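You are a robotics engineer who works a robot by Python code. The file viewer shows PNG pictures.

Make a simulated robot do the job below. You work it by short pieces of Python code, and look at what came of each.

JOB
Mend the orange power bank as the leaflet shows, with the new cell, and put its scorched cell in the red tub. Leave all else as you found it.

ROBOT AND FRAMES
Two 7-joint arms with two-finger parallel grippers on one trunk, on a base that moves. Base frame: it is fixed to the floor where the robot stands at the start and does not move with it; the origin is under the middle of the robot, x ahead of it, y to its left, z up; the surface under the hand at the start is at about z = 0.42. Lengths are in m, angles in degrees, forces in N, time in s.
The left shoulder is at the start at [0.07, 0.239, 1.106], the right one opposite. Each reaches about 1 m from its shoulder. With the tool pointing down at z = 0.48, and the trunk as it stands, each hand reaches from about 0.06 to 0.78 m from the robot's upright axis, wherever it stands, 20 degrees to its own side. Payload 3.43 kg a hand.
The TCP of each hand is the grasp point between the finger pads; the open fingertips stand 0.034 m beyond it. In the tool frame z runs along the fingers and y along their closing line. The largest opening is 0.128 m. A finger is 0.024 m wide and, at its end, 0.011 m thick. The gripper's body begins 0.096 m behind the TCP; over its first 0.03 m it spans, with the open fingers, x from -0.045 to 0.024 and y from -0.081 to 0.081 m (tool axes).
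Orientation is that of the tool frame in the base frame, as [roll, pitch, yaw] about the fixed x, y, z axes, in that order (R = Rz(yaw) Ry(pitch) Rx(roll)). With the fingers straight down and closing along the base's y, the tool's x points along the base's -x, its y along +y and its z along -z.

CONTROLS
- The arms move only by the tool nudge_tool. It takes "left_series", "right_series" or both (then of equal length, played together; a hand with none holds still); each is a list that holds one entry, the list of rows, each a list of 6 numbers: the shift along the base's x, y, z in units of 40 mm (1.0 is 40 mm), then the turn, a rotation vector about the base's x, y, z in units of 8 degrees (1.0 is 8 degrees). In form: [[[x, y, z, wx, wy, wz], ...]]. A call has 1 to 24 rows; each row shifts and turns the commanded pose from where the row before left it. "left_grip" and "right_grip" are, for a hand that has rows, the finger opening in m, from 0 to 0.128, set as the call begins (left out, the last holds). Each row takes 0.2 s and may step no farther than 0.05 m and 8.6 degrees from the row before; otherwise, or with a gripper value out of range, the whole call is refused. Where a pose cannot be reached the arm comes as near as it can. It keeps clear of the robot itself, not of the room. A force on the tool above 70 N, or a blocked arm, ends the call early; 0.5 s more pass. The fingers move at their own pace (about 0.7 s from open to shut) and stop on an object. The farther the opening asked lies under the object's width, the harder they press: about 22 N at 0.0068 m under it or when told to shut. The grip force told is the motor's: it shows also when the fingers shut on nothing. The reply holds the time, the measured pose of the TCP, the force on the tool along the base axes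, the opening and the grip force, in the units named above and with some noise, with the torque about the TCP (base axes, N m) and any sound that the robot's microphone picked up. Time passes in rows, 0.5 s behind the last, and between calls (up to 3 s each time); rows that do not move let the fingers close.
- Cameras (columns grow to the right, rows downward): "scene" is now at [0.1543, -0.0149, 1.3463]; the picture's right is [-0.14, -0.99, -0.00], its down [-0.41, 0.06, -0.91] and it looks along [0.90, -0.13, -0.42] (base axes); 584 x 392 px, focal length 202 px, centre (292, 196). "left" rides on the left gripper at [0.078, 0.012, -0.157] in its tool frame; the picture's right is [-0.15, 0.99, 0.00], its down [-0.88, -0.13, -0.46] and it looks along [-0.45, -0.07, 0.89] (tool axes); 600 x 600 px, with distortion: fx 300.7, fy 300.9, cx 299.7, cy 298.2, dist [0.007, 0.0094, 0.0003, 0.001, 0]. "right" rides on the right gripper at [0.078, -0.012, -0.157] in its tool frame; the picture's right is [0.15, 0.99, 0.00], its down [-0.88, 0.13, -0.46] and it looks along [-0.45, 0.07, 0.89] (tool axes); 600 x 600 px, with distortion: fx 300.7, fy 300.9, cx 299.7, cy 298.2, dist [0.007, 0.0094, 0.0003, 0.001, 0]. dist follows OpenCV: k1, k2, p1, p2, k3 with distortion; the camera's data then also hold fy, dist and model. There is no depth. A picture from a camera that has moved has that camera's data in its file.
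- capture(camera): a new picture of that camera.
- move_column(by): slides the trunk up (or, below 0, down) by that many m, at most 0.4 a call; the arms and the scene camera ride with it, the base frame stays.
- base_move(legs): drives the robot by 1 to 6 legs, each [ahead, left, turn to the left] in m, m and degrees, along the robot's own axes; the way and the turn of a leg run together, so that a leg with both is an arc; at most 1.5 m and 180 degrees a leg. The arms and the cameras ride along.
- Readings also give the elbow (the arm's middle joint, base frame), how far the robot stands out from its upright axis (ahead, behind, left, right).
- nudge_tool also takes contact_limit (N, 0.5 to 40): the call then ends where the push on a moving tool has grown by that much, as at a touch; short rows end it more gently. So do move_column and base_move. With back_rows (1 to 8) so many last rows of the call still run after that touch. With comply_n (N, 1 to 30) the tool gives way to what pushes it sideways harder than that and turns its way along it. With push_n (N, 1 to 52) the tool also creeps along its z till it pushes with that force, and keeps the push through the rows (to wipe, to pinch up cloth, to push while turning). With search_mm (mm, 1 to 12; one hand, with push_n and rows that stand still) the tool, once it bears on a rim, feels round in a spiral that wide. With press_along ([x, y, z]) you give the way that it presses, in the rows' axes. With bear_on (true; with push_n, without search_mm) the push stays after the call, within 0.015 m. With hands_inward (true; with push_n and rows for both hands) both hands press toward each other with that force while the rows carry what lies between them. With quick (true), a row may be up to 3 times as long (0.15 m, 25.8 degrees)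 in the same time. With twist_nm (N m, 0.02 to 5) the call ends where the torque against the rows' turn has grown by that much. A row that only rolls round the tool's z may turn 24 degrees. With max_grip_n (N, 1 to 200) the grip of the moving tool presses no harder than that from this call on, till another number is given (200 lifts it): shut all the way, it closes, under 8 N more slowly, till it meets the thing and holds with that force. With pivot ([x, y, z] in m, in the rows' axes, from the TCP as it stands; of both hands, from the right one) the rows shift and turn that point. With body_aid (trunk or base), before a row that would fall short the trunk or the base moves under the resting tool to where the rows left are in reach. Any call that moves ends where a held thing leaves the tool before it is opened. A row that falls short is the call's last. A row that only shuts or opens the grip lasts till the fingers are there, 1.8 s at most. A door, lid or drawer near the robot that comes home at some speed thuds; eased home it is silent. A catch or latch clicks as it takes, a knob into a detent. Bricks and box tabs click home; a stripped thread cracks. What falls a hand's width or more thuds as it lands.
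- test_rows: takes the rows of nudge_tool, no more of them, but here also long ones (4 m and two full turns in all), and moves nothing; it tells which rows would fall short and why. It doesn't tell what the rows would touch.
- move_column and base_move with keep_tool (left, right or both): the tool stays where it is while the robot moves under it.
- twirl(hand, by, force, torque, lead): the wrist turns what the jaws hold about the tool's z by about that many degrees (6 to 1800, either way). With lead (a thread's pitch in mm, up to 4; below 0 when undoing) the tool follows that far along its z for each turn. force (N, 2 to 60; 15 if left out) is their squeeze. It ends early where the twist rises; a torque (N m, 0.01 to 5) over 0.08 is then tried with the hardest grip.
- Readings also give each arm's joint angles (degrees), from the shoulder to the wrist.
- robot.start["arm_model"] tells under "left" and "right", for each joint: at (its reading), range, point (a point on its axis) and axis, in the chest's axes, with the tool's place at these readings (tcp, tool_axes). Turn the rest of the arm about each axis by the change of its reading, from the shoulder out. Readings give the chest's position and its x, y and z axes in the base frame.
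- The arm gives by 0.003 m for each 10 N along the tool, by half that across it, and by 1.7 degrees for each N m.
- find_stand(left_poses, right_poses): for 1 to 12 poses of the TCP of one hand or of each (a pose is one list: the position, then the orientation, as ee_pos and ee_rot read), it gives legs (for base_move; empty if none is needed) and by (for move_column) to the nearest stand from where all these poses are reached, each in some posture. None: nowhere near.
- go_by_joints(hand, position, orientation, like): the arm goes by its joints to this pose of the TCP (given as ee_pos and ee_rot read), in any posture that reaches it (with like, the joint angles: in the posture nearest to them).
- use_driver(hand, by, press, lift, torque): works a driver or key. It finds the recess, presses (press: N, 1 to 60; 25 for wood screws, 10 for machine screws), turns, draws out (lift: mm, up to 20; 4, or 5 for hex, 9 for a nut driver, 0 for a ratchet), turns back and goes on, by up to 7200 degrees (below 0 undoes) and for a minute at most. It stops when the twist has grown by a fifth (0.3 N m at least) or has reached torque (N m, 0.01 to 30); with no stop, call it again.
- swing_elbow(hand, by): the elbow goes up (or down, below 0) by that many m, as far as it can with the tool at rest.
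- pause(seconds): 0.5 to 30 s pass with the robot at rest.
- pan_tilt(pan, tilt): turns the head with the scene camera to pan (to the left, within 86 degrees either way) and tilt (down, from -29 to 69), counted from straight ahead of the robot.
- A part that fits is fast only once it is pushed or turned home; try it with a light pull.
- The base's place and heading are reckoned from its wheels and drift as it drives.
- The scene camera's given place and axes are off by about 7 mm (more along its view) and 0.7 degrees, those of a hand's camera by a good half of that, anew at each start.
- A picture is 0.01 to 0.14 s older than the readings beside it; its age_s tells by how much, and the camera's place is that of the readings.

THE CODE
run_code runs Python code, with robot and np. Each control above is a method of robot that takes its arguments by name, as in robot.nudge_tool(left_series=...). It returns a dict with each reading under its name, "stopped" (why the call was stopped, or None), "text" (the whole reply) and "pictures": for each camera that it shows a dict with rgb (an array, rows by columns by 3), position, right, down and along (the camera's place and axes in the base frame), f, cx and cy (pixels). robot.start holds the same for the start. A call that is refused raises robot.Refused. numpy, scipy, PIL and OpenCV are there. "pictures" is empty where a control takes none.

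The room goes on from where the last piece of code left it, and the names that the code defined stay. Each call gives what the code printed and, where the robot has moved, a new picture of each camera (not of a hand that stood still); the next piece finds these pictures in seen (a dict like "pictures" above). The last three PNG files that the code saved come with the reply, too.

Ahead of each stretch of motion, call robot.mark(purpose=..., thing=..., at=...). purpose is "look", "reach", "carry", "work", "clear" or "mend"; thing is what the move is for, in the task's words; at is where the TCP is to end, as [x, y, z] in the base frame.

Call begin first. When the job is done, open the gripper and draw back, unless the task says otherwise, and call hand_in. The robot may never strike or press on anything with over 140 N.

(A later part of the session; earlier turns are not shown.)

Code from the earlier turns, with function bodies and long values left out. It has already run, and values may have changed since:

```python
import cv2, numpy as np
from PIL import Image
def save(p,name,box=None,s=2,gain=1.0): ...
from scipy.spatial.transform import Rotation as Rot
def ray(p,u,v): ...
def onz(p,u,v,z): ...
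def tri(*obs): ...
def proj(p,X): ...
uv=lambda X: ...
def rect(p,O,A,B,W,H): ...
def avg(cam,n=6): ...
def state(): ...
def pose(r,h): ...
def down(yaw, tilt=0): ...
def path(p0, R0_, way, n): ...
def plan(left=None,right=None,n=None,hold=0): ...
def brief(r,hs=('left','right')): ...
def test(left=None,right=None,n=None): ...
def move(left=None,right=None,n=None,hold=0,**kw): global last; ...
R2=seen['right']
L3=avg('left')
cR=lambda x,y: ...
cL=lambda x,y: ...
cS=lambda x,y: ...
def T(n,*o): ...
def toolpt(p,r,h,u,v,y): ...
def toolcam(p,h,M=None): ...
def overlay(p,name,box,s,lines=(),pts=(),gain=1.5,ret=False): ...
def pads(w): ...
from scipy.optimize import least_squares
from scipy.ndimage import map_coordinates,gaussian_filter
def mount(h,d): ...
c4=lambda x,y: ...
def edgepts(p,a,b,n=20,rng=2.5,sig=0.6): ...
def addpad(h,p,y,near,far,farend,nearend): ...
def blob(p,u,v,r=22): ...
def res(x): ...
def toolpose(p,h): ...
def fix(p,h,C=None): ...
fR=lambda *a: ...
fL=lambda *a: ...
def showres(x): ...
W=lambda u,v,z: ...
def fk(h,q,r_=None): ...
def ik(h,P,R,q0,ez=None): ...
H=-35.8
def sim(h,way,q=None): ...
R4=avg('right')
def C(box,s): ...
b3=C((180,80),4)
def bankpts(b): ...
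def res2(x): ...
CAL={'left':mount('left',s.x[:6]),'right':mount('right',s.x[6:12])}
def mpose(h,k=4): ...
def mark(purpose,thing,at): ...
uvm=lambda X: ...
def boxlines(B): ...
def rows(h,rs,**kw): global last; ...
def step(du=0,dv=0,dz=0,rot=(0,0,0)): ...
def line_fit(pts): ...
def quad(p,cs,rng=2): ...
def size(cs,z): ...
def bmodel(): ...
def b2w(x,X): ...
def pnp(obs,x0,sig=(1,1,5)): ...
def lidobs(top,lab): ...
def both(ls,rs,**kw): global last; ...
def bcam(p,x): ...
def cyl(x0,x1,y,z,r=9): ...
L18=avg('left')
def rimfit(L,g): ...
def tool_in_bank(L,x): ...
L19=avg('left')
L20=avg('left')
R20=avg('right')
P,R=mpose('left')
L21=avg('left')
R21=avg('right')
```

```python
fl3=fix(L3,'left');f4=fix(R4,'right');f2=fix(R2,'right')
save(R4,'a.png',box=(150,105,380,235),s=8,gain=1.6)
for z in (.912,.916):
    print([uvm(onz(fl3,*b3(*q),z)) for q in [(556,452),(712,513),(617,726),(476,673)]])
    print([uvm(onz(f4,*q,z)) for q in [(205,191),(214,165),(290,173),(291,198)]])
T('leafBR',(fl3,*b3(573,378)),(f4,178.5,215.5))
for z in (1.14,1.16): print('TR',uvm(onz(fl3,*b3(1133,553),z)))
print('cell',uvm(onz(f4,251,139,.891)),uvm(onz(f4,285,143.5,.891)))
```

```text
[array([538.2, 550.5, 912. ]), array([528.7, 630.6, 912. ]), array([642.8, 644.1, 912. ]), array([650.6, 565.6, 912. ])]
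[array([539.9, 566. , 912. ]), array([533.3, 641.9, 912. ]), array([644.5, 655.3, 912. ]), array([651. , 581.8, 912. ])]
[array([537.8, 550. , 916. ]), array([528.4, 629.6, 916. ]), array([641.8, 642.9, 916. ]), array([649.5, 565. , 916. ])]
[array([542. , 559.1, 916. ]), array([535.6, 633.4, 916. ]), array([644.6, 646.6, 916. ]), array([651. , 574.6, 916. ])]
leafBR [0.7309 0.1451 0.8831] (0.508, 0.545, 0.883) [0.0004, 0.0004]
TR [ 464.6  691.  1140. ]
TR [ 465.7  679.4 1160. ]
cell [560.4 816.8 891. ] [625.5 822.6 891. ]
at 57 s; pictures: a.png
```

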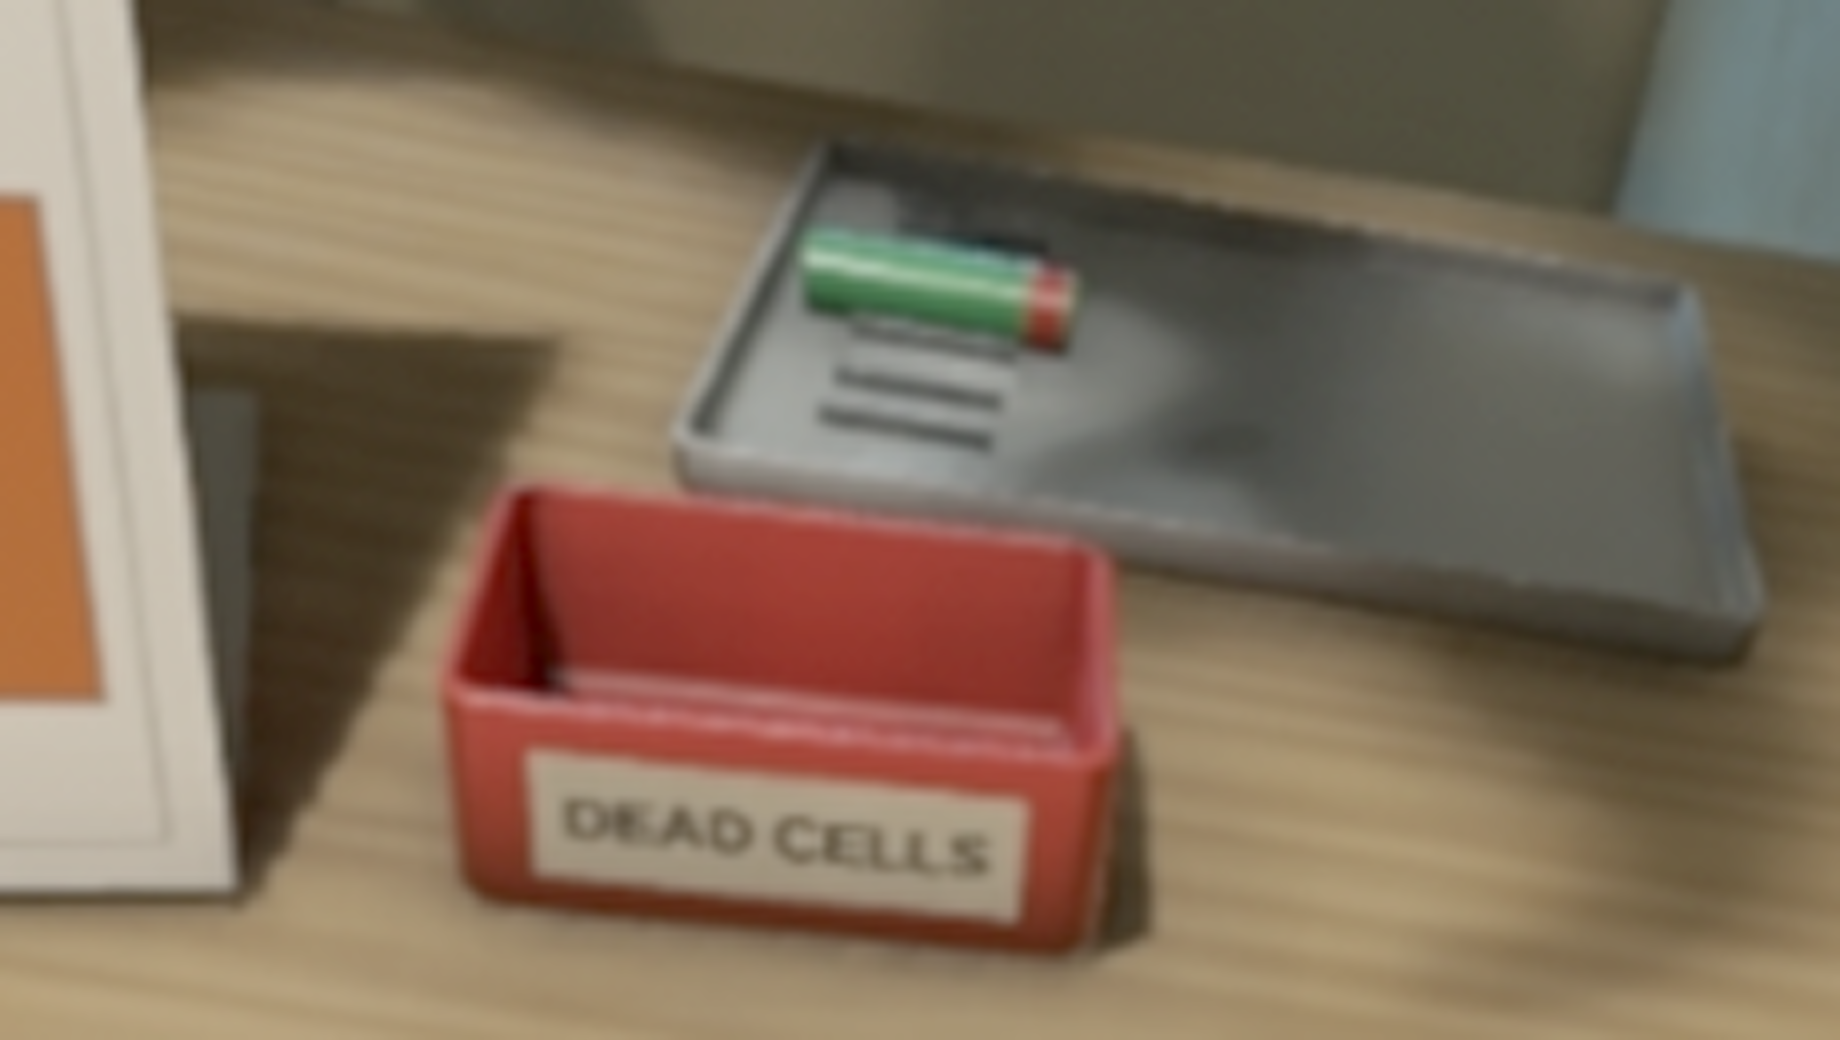

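```python
mark("carry","scorched cell",W(.591,.607,.932))
r=move(left=[(W(.685,.422,.975),down(H+90)),(W(.645,.51,1.0),down(H+94)),(W(.598,.595,.99),down(H+97)),(W(.591,.607,.972),down(H+97.3))],n=13)
L22=avg('left');R22=avg('right');print(uvm(mpose('left')[0]))
save(L22,'a.png',box=(175,150,405,330),s=6,gain=1.5)
```

```text
stopped: None t 60.4
left [0.8346, 0.1471, 0.9718] [-179.8, 0.2, -118.2] F [0.9, 0.8, -0.3] T [0.03, 0.0, 0.02] w 0.064 gf 22.0 
   q [100.2, 32.7, -124.1, 103.6, 91.7, -60.3, 129.7] elbow uv (0.32, 0.73, 1.377)
  > left joints allow a turn about the tool's z of: [300.0, -50.0]
  > chest position: [0.2502, -0.042, 1.3264]
[590.2 607.7 971.6]
at 60 s; pictures: scene, left, a.png
```

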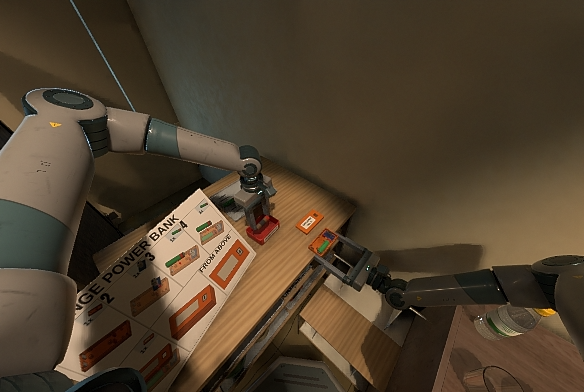

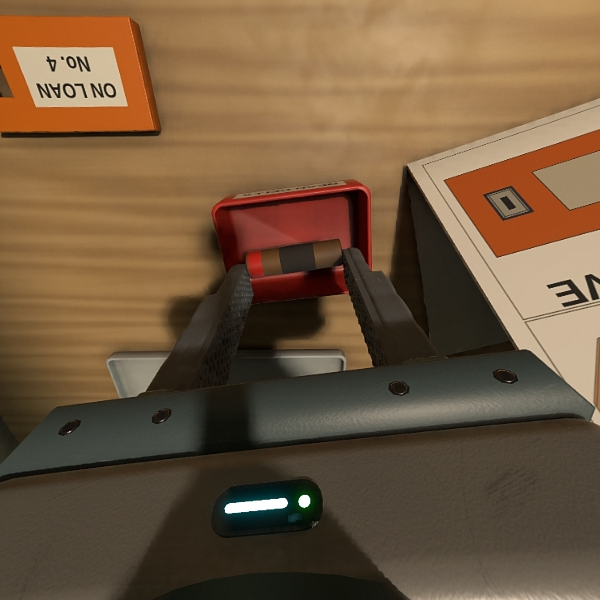

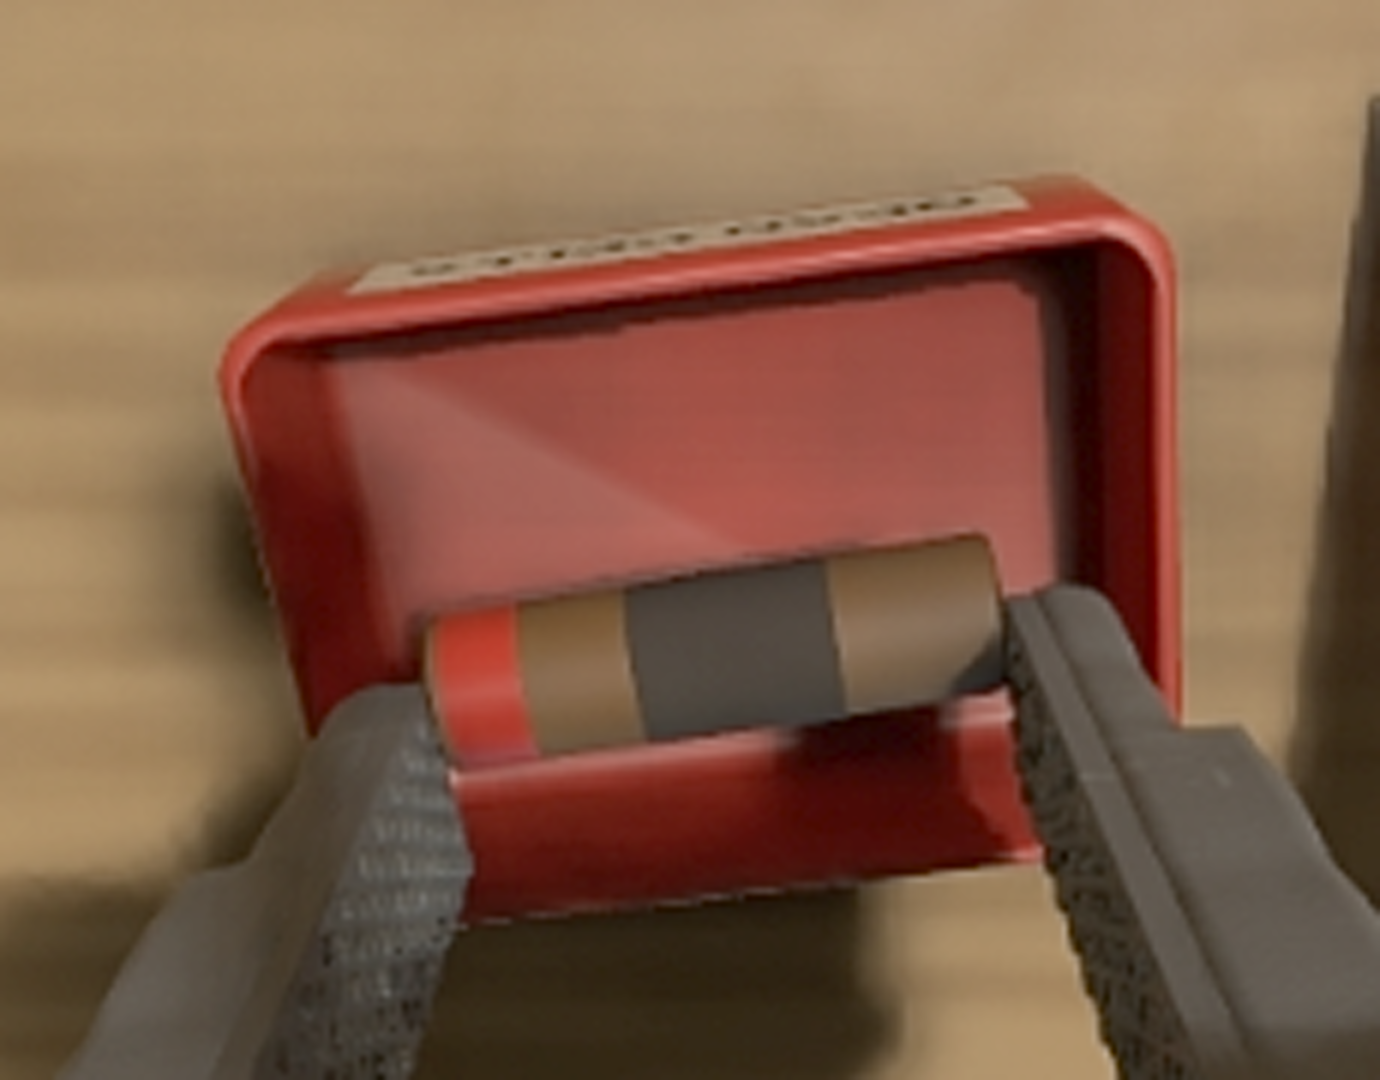

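```python
tc=toolcam(L22,'left',CAL);c22=C((175,150),6)
ws=[onz(tc,*c22(*q),0.0525)*1e3 for q in [(1158,600),(290,600),(700,290),(750,895)]];print(ws)
assert ws[0][1]>49 and ws[1][1]<-49
dy=(ws[0][1]+ws[1][1])/2
r=rows('left',[step(-dy/3,0,-4),step(-dy/3,0,-8),step(-dy/3,0,-10),step(0,0,-8),step(0,0,-4)])
r=rows('left',[step(0,0,-1.5)]*5,contact_limit=3)
print(uvm(mpose('left')[0]))
mark("clear","scorched cell",W(.591,.607,.98))
r=rows('left',[step()],left_grip=0.071)
```

```text
[array([ 1.979 , 52.5548, 52.5   ]), array([ 18.225 , -50.3478,  52.5   ]), array([45.753 ,  4.1502, 52.5   ]), array([-29.7503,  -1.9853,  52.5   ])]
stopped: None t 61.9
left [0.8348, 0.1478, 0.94] [-179.9, 0.3, -118.2] F [0.3, 0.2, -0.2] T [-0.01, -0.01, -0.03] w 0.064 gf 22.1 
   q [97.6, 31.6, -125.6, 101.8, 89.7, -57.8, 130.1] elbow uv (0.326, 0.73, 1.357)
right [0.7752, -0.1239, 0.8774] [-177.6, -86.3, 51.8] F [0.5, -0.5, -0.7] T [-0.05, 0.0, 0.03] w 0.1114 gf 22.6 
   q [57.6, 42.6, -121.8, 101.7, -91.6, -46.3, -31.7] elbow uv (0.796, -0.101, 1.131)
  > left joints allow a turn about the tool's z of: [300.0, -40.0]
  > chest position: [0.2502, -0.0431, 1.3275]
stopped: None t 63.2
left [0.8343, 0.1491, 0.9313] [-179.9, 0.2, -118.2] F [-0.5, 0.8, -0.2] T [-0.01, 0.0, -0.01] w 0.064 gf 21.6 
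   q [96.8, 31.5, -125.7, 101.5, 88.9, -57.4, 130.4] elbow uv (0.33, 0.733, 1.354)
right [0.7758, -0.1233, 0.8767] [-177.7, -86.3, 51.9] F [0.1, -0.2, -0.1] T [-0.05, 0.04, -0.02] w 0.1114 gf 22.3 
   q [57.6, 42.5, -121.8, 101.7, -91.6, -46.3, -31.7] elbow uv (0.796, -0.101, 1.131)
  > left joints allow a turn about the tool's z of: [300.0, -40.0]
  > chest position: [0.2502, -0.043, 1.3276]
[589.9 608.4 931.7]
stopped: None t 63.8
left [0.8335, 0.1485, 0.9297] [-179.9, 0.2, -118.2] F [0.0, -0.6, 0.2] T [0.01, -0.03, 0.0] w 0.0709 gf 0.1 
   q [96.7, 31.5, -125.7, 101.4, 88.9, -57.3, 130.2] elbow uv (0.33, 0.733, 1.354)
right [0.7758, -0.1233, 0.8767] [-177.7, -86.3, 51.9] F [0.2, 1.3, -1.2] T [-0.03, 0.02, -0.01] w 0.1114 gf 22.2 
   q [57.6, 42.5, -121.8, 101.7, -91.6, -46.3, -31.7] elbow uv (0.796, -0.101, 1.131)
  > left_mean force: [-0.12, 0.08, 0.09]
  > right_mean force: [-0.05, -0.06, -0.77]
  > left joints allow a turn about the tool's z of: [300.0, -40.0]
  > chest position: [0.2501, -0.043, 1.3276]
at 64 s; pictures: scene, left
```

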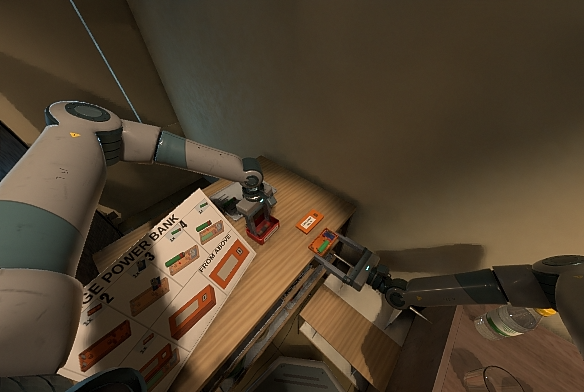

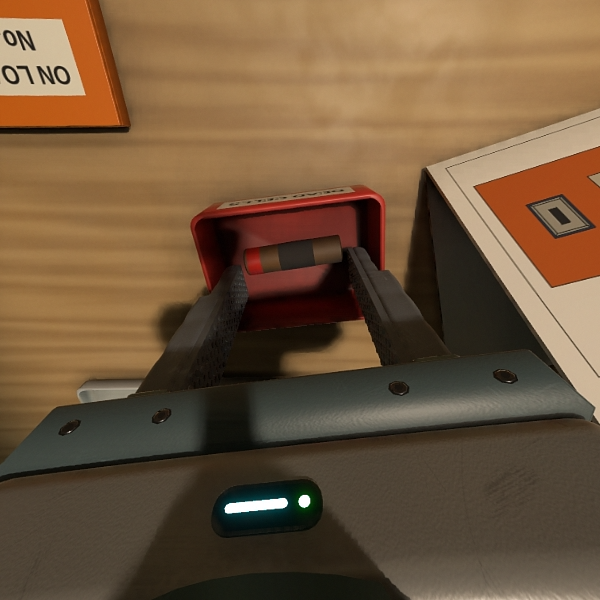

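```python
mark("reach","new cell",W(.594,.828,.93))
r=move(left=[(W(.591,.609,.975),down(H+97.3)),(W(.612,.68,1.01),down(H+97)),(W(.603,.79,.995),down(H+95.5)),(W(.594,.826,.962),down(H+95))],n=14)
L23=avg('left');R23=avg('right');print(uvm(mpose('left')[0]))
save(L23,'a.png',box=(200,170,400,320),s=8,gain=1.3)
```

```text
stopped: None t 67.9
left [0.9657, 0.3226, 0.9641] [179.9, -0.5, -120.7] F [0.3, 0.6, 0.5] T [-0.02, 0.02, 0.0] w 0.0709 gf 0.1 
   q [93.6, 37.5, -120.0, 68.4, 104.2, -65.5, 86.2] elbow uv (0.29, 0.747, 1.334)
  > left joints allow a turn about the tool's z of: [250.0, -90.0]
  > chest position: [0.2501, -0.0412, 1.3298]
[594.6 826.1 963.2]
at 68 s; pictures: scene, left, a.png
```

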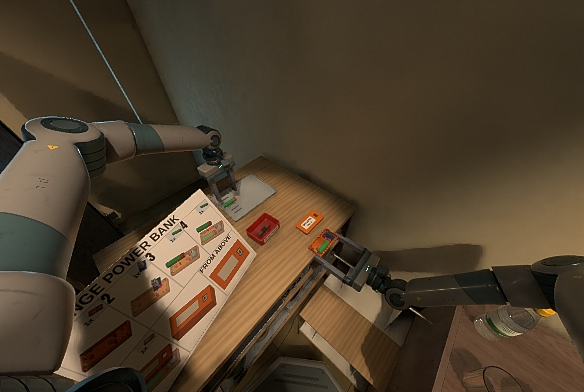

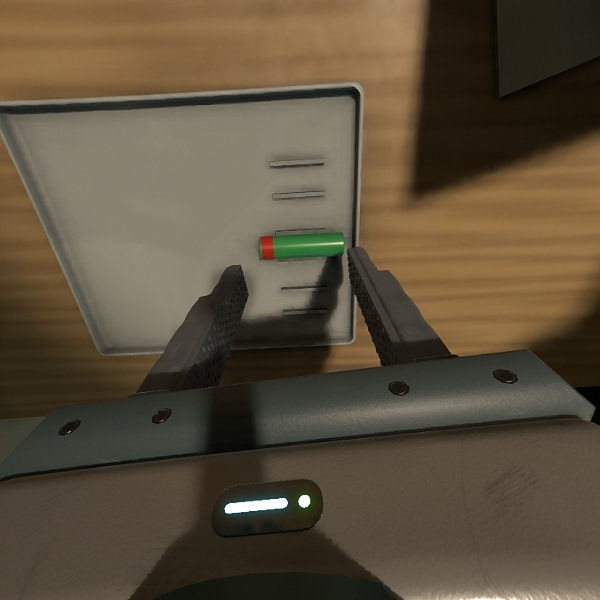

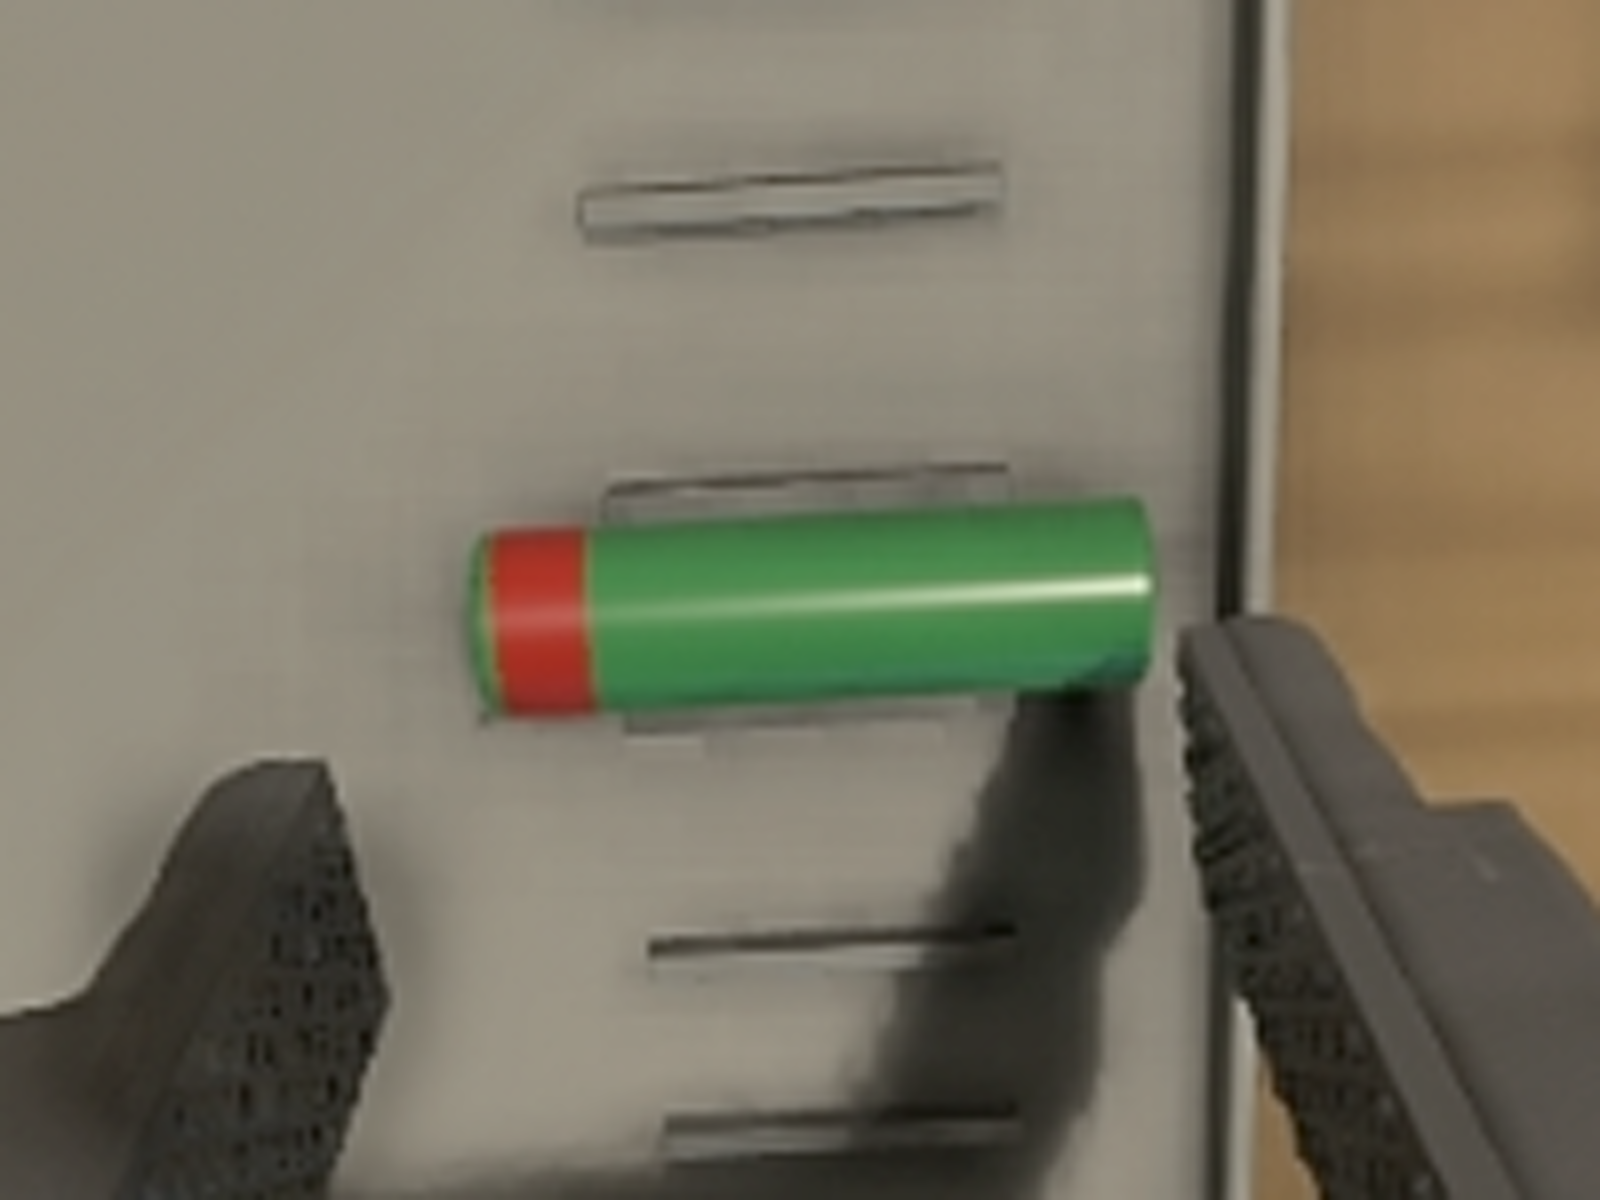

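```python
from scipy.spatial import ConvexHull
def cellhull(tc,x,Lc=64.6,r=9.1):
    a=np.linspace(0,2*np.pi,72,endpoint=False);pts=[]
    for y,rr in ((Lc/2,r-.9),(Lc/2-.27,r-.27),(Lc/2-.9,r)):
        for sg in (1,-1): pts.append(np.c_[rr*np.cos(a),np.full(72,sg*y),rr*np.sin(a)])
    X=(Rot.from_euler('zx',[x[3],x[4] if len(x)>4 else 0],degrees=True).apply(np.vstack(pts))+x[:3])*1e-3
    q=proj(tc,X);return q,ConvexHull(q)
def cellfit(L,x0,name=None):
    tc=toolcam(L,'left',CAL);x=np.array(x0,float);im=L['rgb'].astype(float)
    for rng in (3,2,1.2):
        q,hl=cellhull(tc,x);poly=q[hl.vertices];poly=np.vstack([poly,poly[:1]]);d=np.r_[0,np.cumsum(np.linalg.norm(np.diff(poly,axis=0),axis=1))]
        at=lambda t:np.array([np.interp(t%d[-1],d,poly[:,k]) for k in (0,1)]);pts=[]
        for t in np.arange(0,d[-1],1.5):
            c=at(t);tt=at(t+.7)-at(t-.7);tt/=np.linalg.norm(tt);nn=np.array([-tt[1],tt[0]]);s=np.arange(-rng-1,rng+1.01,.1)
            prof=np.array([map_coordinates(im[...,k],[c[1]+s*nn[1],c[0]+s*nn[0]],order=1) for k in range(3)])
            g=np.linalg.norm(gaussian_filter(prof,(0,6),order=(0,1),mode='nearest'),axis=0)[10:-10];pts.append(c+s[10:-10][g.argmax()]*nn)
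        pts=np.array(pts)
        def f(x):
            eq=cellhull(tc,x)[1].equations;return (pts@eq[:,:2].T+eq[:,2]).max(1)/.25
        s_=least_squares(f,x,loss='cauchy',diff_step=1e-4,x_scale=1);x=s_.x
    print('cell',x.round(2),'med',np.median(np.abs(s_.fun)).round(2))
    if name:
        q,hl=cellhull(tc,x);c=q.mean(0).astype(int);box=(c[0]-70,c[1]-40,c[0]+70,c[1]+40);o=overlay(tc,None,box,9,ret=True)
        cv2.polylines(o,[(((q[hl.vertices]-box[:2]+.5)*9-.5)*16).astype(np.int32)],True,(0,255,255),1,cv2.LINE_AA,4);Image.fromarray(o).save(name)
    return x
tc=toolcam(L23,'left',CAL);c23=C((200,170),8);A_=onz(tc,*c23(480,622),.074)*1e3;B_=onz(tc,*c23(1150,590),.074)*1e3;print(A_,B_)
x_new=cellfit(L23,[*(A_+B_)/2,-np.degrees(np.arctan2(B_[0]-A_[0],B_[1]-A_[1]))],'a.png')
x_old=cellfit(L22,[9,0,41,0.1],'b.png')
x_g=cellfit(L20,[35,0,41,0.1],'c.png');x_g18=cellfit(L18,[33,0,55,0.1])
P,R=mpose('left');print(uvm(P+R.apply(x_new[:3]*1e-3)))
```

```text
[  9.4636 -27.8251  74.    ] [ 2.3717 37.9623 74.    ]
cell [ 4.87  5.57 76.55  5.75] med 0.66
cell [ 7.66  0.19 40.75 -0.37] med 1.36
cell [34.92  1.78 39.73 -0.15] med 0.41
cell [33.71  1.49 54.03 -0.18] med 0.4
[589.4 820.1 886.7]
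at 68 s; pictures: a.png, b.png, c.png
```

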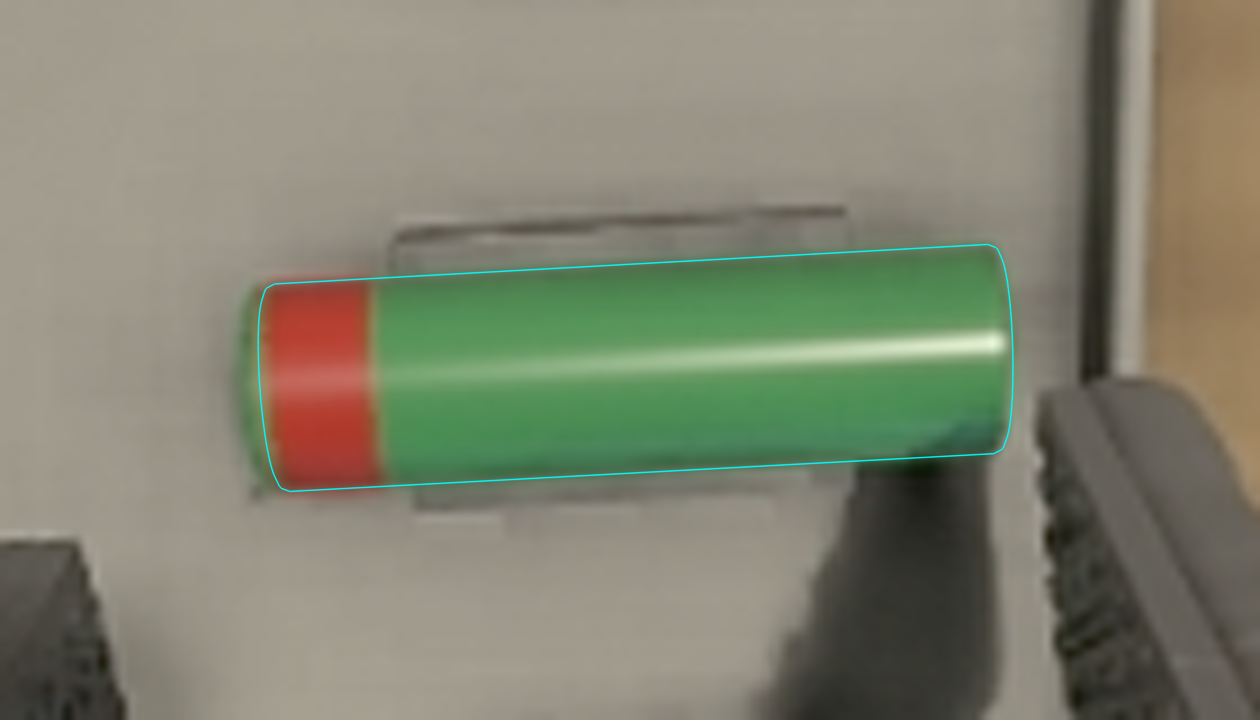

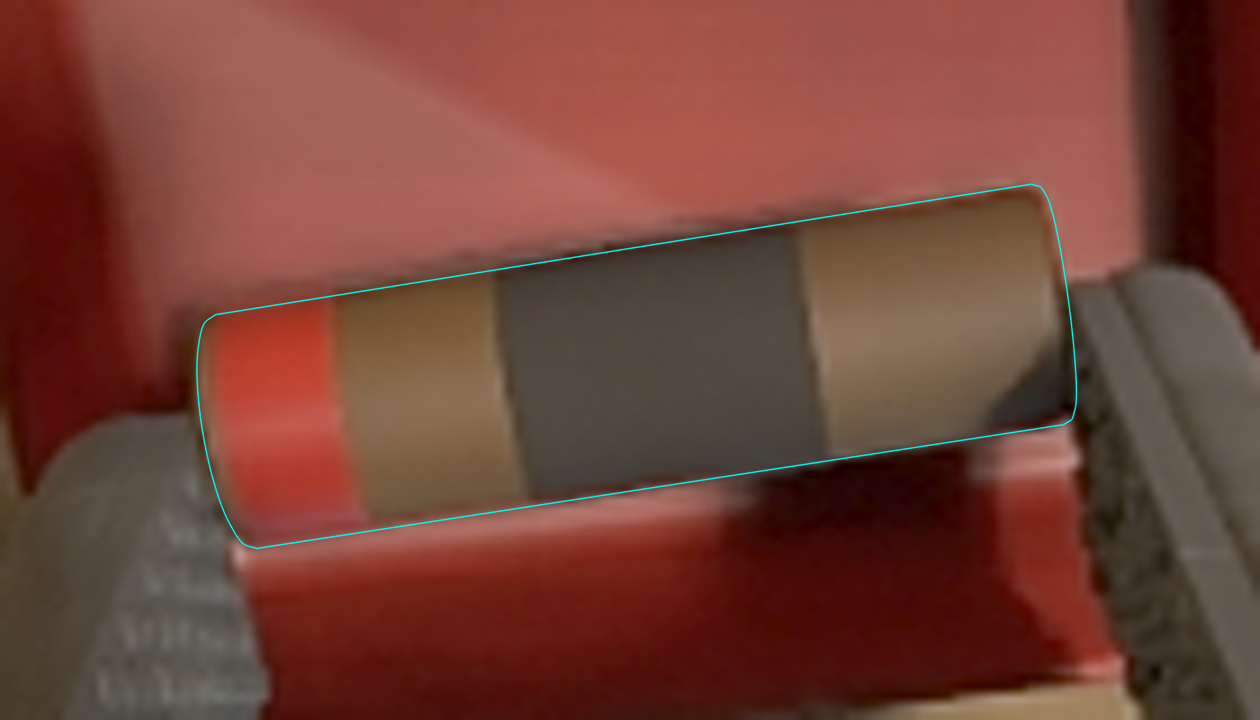

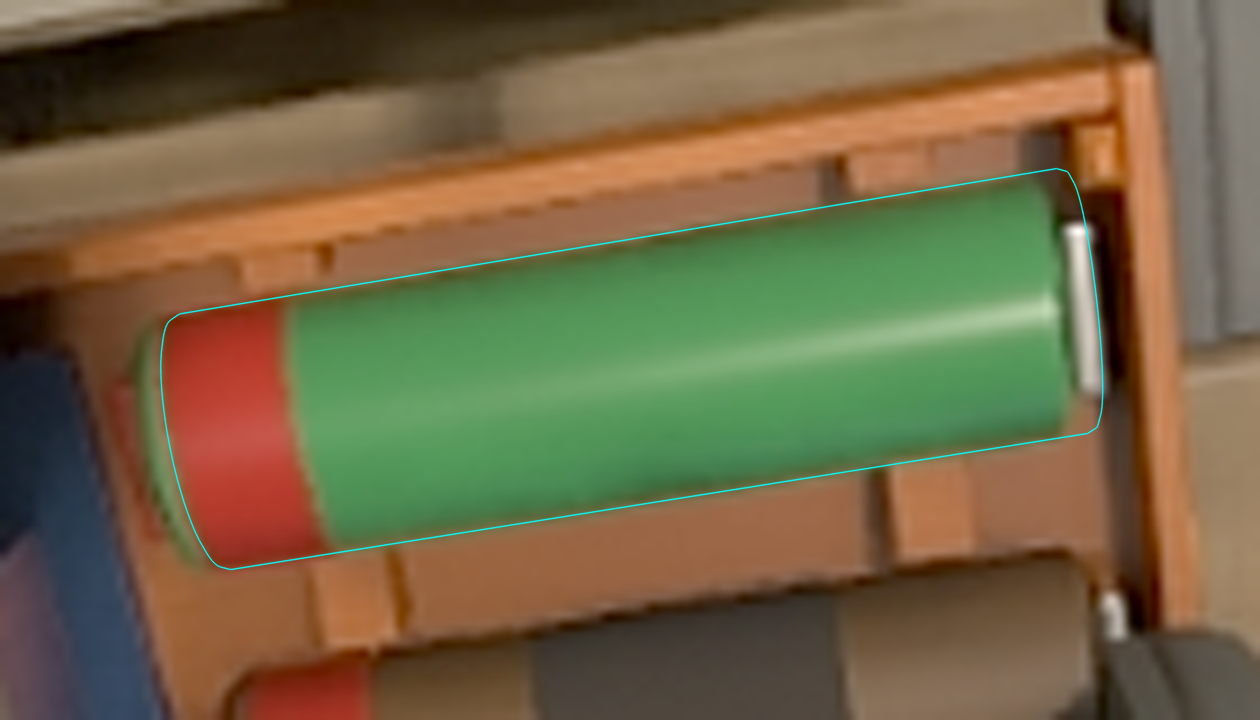

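```python
def greenfit(L,x0,verbose=True):
    # green sleeve from the minus end to the red band, plus the two side edges, by colour only
    tc=toolcam(L,'left',CAL);im=L['rgb'].astype(float);G=im[...,1]-im[...,0];x=np.array(x0,float)
    def P3(x,pts): return proj(tc,(Rot.from_euler('z',x[3],degrees=True).apply(pts)+x[:3])*1e-3)
    def cross(q,s):
        v=map_coordinates(G,[q[:,1],q[:,0]],order=1);g=np.abs(gaussian_filter(v,8,order=1,mode='nearest'));i=g.argmax();k=(np.abs(np.arange(len(s))-i)<20);return (g[k]**2*s[k]).sum()/(g[k]**2).sum()
    for it in range(5):
        o=Rot.from_euler('z',-x[3],degrees=True).apply(tc['position']*1e3-x[:3]);ph=np.arctan2(o[2],o[0]);s=np.linspace(-2.5,2.5,101)
        ring=lambda y,a,r=9:np.c_[r*np.cos(a)+0*s,y+s,r*np.sin(a)+0*s]
        e1=np.mean([cross(P3(x,ring(32,ph+a)),s) for a in np.linspace(-.6,.6,9)]);e0=np.mean([cross(P3(x,ring(-21.3,ph+a)),s) for a in np.linspace(-.6,.6,9)])
        sd=[[cross(P3(x,np.c_[(9+s)*np.cos(ph+sg*1.525),y+0*s,(9+s)*np.sin(ph+sg*1.525)]),s) for y in np.linspace(-17,17,12)] for sg in (1,-1)]
        off=(np.array(sd[0])-sd[1])/2;sl,c=np.polyfit(np.linspace(-17,17,12),off,1)
        Rz=Rot.from_euler('z',x[3],degrees=True);sc=53.3/(53.3+e1-e0)
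        X=x[:3]+Rz.apply([c*np.cos(ph+np.pi/2),e0+(e1-e0)*21.3/53.3,c*np.sin(ph+np.pi/2)]);x[:3]=tc['position']*1e3+(X-tc['position']*1e3)*sc
        x[3]-=np.degrees(sl)/np.cos(ph+np.pi/2)
    print(x.round(2),'r',round(9+np.mean(sd),2),'world',uvm(toolpose(L,'left')[0]+toolpose(L,'left')[1].apply(x[:3]*1e-3)));return x
for L,x0 in ((L18,[33,0,56,0]),(L19,[34,0,42,0]),(L20,[34,0,42,0]),(L21,[34,0,55,0])): greenfit(L,x0)
x_new=greenfit(L23,[6,5,74,5.8])
```

```text
[33.69 -0.38 53.58 -0.11] r 8.84 world [687.4 381.5 891.3]
[34.8   0.32 39.51 -0.04] r 8.84 world [687.1 380.7 891.6]
[34.91 -0.06 39.21 -0.04] r 8.84 world [687.2 380.9 891.6]
[35.41  0.63 52.01 -0.17] r 8.81 world [687.4 379.9 891.8]
[ 6.64  5.08 71.02  5.73] r 8.73 world [590.1 818.  891.4]
at 68 s; pictures: none, as the robot has not moved
```

```python
P,R=mpose('left');Cw=P+R.apply(x_new[:3]*1e-3);ax=(R*Rot.from_euler('z',x_new[3],degrees=True)).apply([-1,0,0]);hd=np.degrees(np.arctan2(ax[1],ax[0]));Rn=down(hd)
Pn=Cw-Rn.apply([.0083,0,.0398]);print(hd-H,uvm(Pn))
mark("reach","new cell",Pn)
r=move(left=[(Pn+[0,0,.014],Rn),(Pn,Rn)],n=7,hold=2,left_grip=0.075)
L24=avg('left');x_n2=greenfit(L24,[8.3,0,39.8,0])
save(L24,'a.png',box=(200,190,400,320),s=7,gain=1.3)
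```

```text
89.40500954867028 [590.2 826.7 932.1]
stopped: None t 69.7
left [0.962, 0.3229, 0.9338] [-179.7, 0.2, -126.6] F [-0.9, 0.3, -0.4] T [0.0, 0.02, 0.0] w 0.0749 gf 0.1 
   q [90.8, 37.6, -119.5, 68.4, 101.8, -62.9, 81.4] elbow uv (0.287, 0.747, 1.319)
  > left_mean force: [0.27, 0.27, -0.16]
  > right_mean force: [0.19, 0.13, -1.0]
  > left joints allow a turn about the tool's z of: [250.0, -100.0]
  > chest position: [0.2502, -0.0412, 1.3298]
[ 7.29  0.57 41.01  0.02] r 8.78 world [590.6 817.8 892. ]
at 70 s; pictures: scene, left, a.png
```

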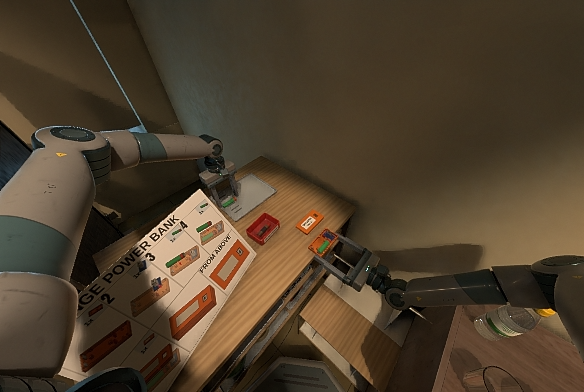

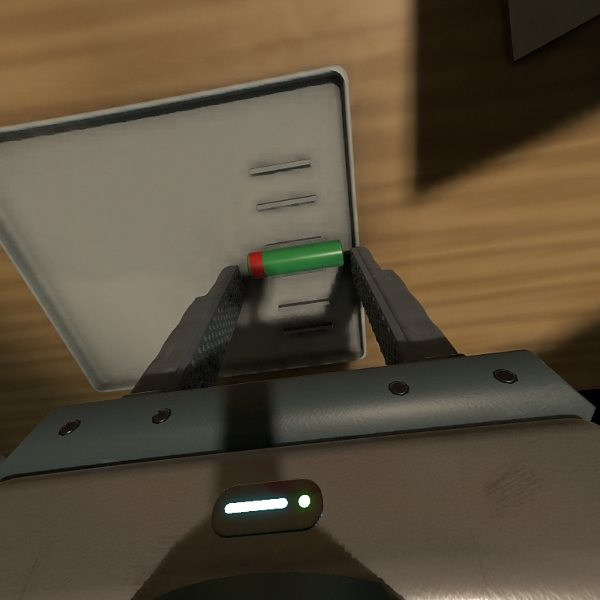

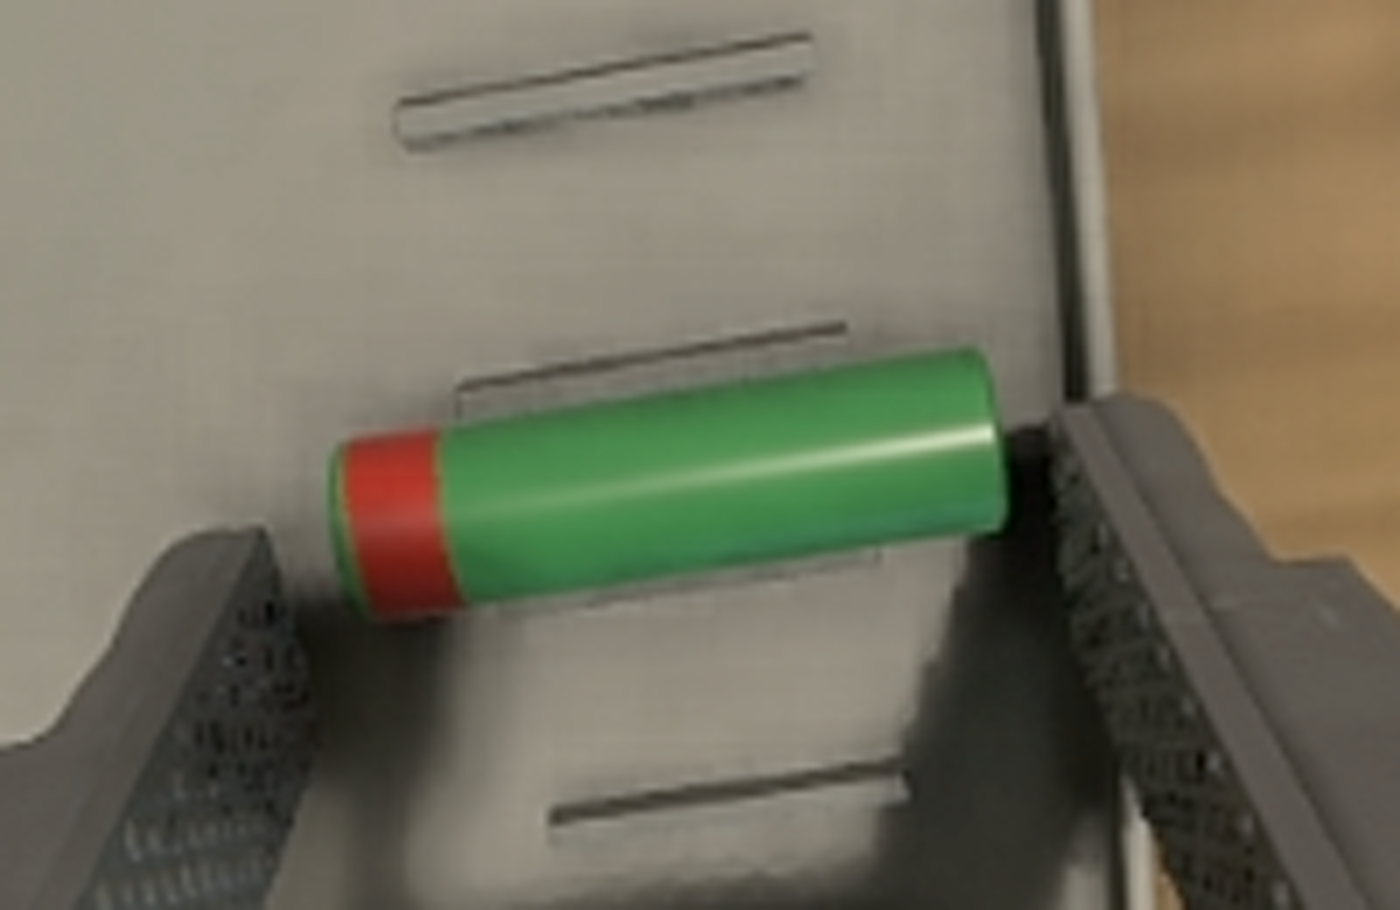

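```python
r=rows('left',[step(-0.15,0.3,-0.75)]*2)
x_n2=greenfit(avg('left'),[8.3,0,39.8,0])
if 38.6<x_n2[2]<40.3:
    r=rows('left',[step()],left_grip=0.0)
    L25=avg('left');x_n3=greenfit(L25,[8.3,0,39.8,0]);save(L25,'a.png',box=(200,190,400,320),s=7,gain=1.3)
```

```text
stopped: None t 70.3
left [0.9619, 0.3245, 0.9323] [-179.7, 0.3, -126.4] F [-0.8, -0.8, 0.1] T [0.01, -0.05, 0.04] w 0.0749 gf 0.1 
   q [90.6, 37.6, -119.5, 68.2, 101.7, -62.9, 81.3] elbow uv (0.289, 0.744, 1.316)
right [0.7758, -0.123, 0.8768] [-178.0, -86.3, 52.1] F [-0.3, -0.1, -0.9] T [-0.03, 0.03, 0.0] w 0.1114 gf 21.8 
   q [57.4, 42.4, -121.8, 101.3, -91.8, -46.5, -31.5] elbow uv (0.797, -0.101, 1.133)
  > left joints allow a turn about the tool's z of: [250.0, -100.0]
  > chest position: [0.2502, -0.0412, 1.3298]
[ 7.44  0.54 39.98  0.06] r 8.8 world [589.5 819.1 891.6]
stopped: None t 71.5
left [0.9618, 0.3248, 0.932] [-179.9, 0.3, -126.6] F [-0.3, 0.2, 0.4] T [-0.03, 0.01, 0.05] w 0.064 gf 21.8 
   q [90.5, 37.5, -119.4, 68.0, 101.9, -63.0, 81.0] elbow uv (0.289, 0.747, 1.316)
right [0.7758, -0.123, 0.8768] [-178.0, -86.3, 52.2] F [0.2, -0.5, -0.5] T [-0.02, 0.04, -0.04] w 0.1114 gf 22.0 
   q [57.4, 42.4, -121.8, 101.3, -91.8, -46.5, -31.5] elbow uv (0.797, -0.101, 1.133)
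  > left_mean force: [0.24, -0.12, 0.3]
  > right_mean force: [-0.18, 0.1, -0.86]
  > left joints allow a turn about the tool's z of: [250.0, -100.0]
  > chest position: [0.2501, -0.0413, 1.3298]
[ 7.32 -0.21 40.65 -0.04] r 8.84 world [590.8 818.1 891.4]
at 71 s; pictures: scene, left, a.png
```

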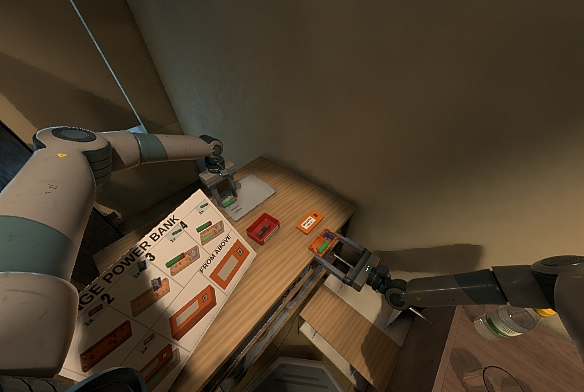

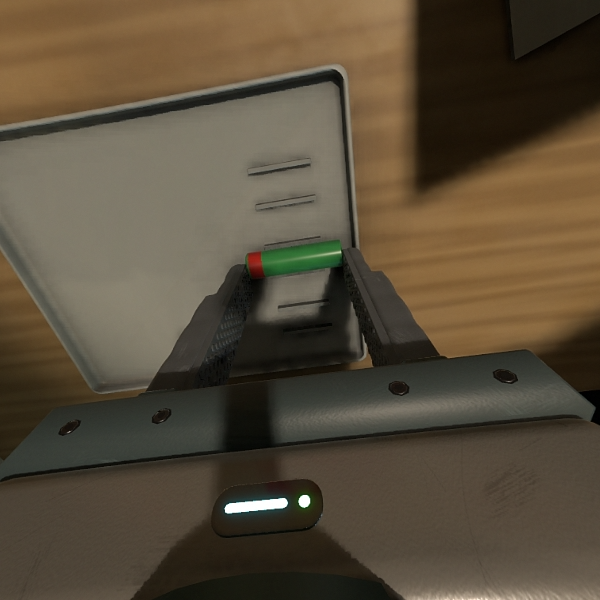

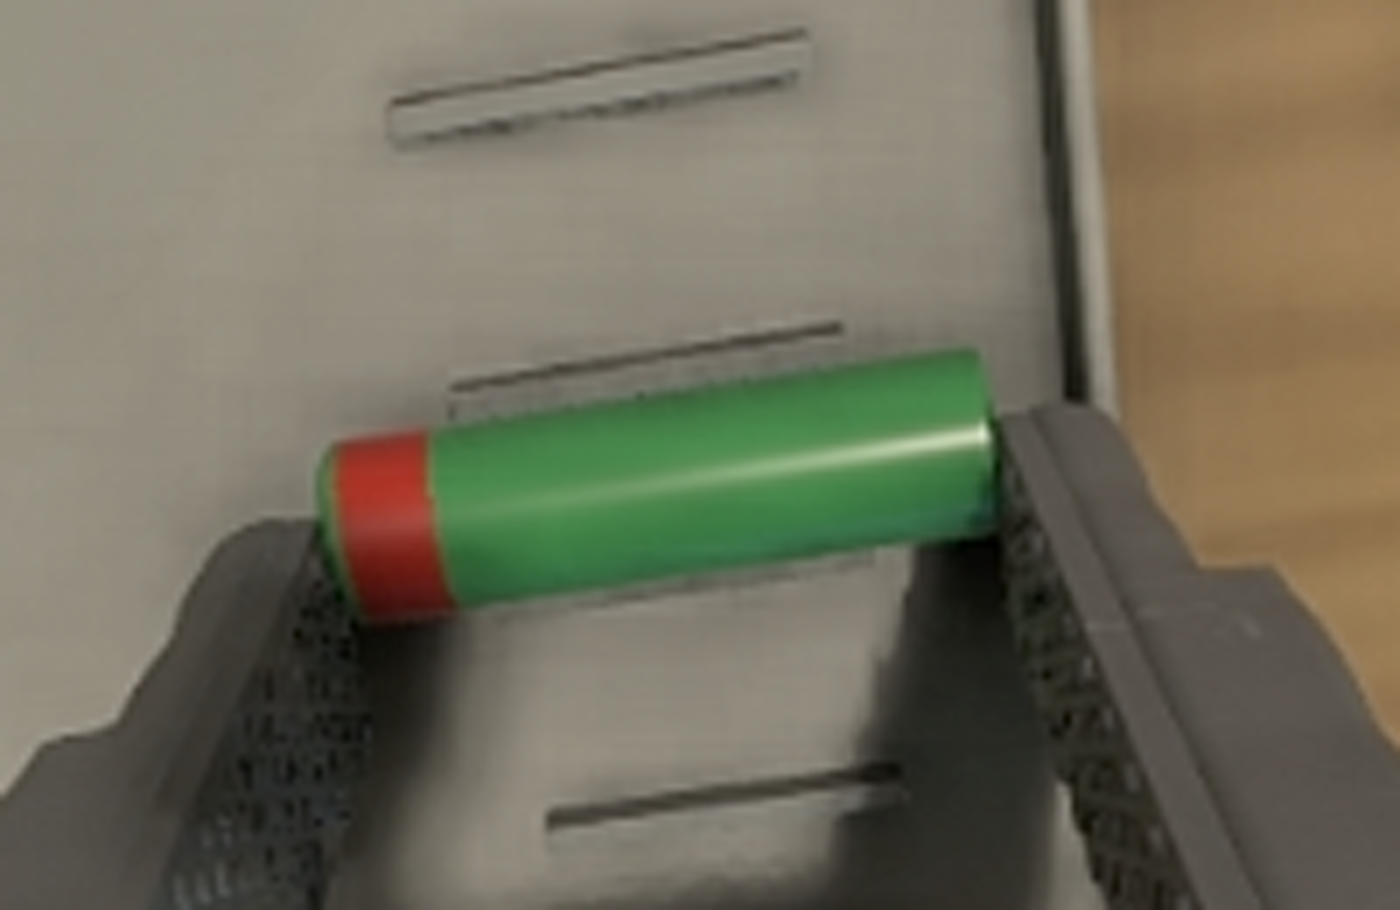

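```python
mark("carry","new cell",W(.687,.415,.947))
r=move(left=[(W(.591,.825,.955),down(H+89.5)),(W(.63,.76,.99),down(H+90)),(W(.68,.6,.995),down(H+90)),(W(.687,.45,.98),down(H+90)),(W(.687,.417,.963),down(H+90)),(W(.687,.415,.948),down(H+90))],n=20,hold=2)
L26=avg('left');R26=avg('right');print(uvm(mpose('left')[0]))
xh=greenfit(L26,x_n3);xg=greenfit(L26,[34,0,56,0])
save(L26,'a.png',box=(165,170,385,310),s=7,gain=1.5)
save(R26,'b.png',box=(190,150,410,310),s=7,gain=1.6)
```

```text
stopped: None t 76.7
left [0.801, -0.0655, 0.9471] [179.8, 0.0, -126.0] F [0.0, 0.3, -0.7] T [-0.01, 0.0, -0.04] w 0.064 gf 21.8 
   q [96.7, 7.1, -121.4, 95.8, 94.1, -59.0, 139.8] elbow uv (0.472, 0.614, 1.356)
  > left_mean force: [0.13, 0.02, -0.64]
  > right_mean force: [0.02, 0.03, -0.48]
  > left joints allow a turn about the tool's z of: [310.0, -30.0]
  > chest position: [0.2505, -0.0437, 1.3236]
[687.6 415.9 947.5]
[ 6.72 -0.53 42.38 -0.03] r 9.09 world [687.6 409.7 905.5]
[34.88  0.57 56.04 -0.25] r 8.84 world [686.5 381.6 891.9]
at 77 s; pictures: scene, left, a.png, b.png
```

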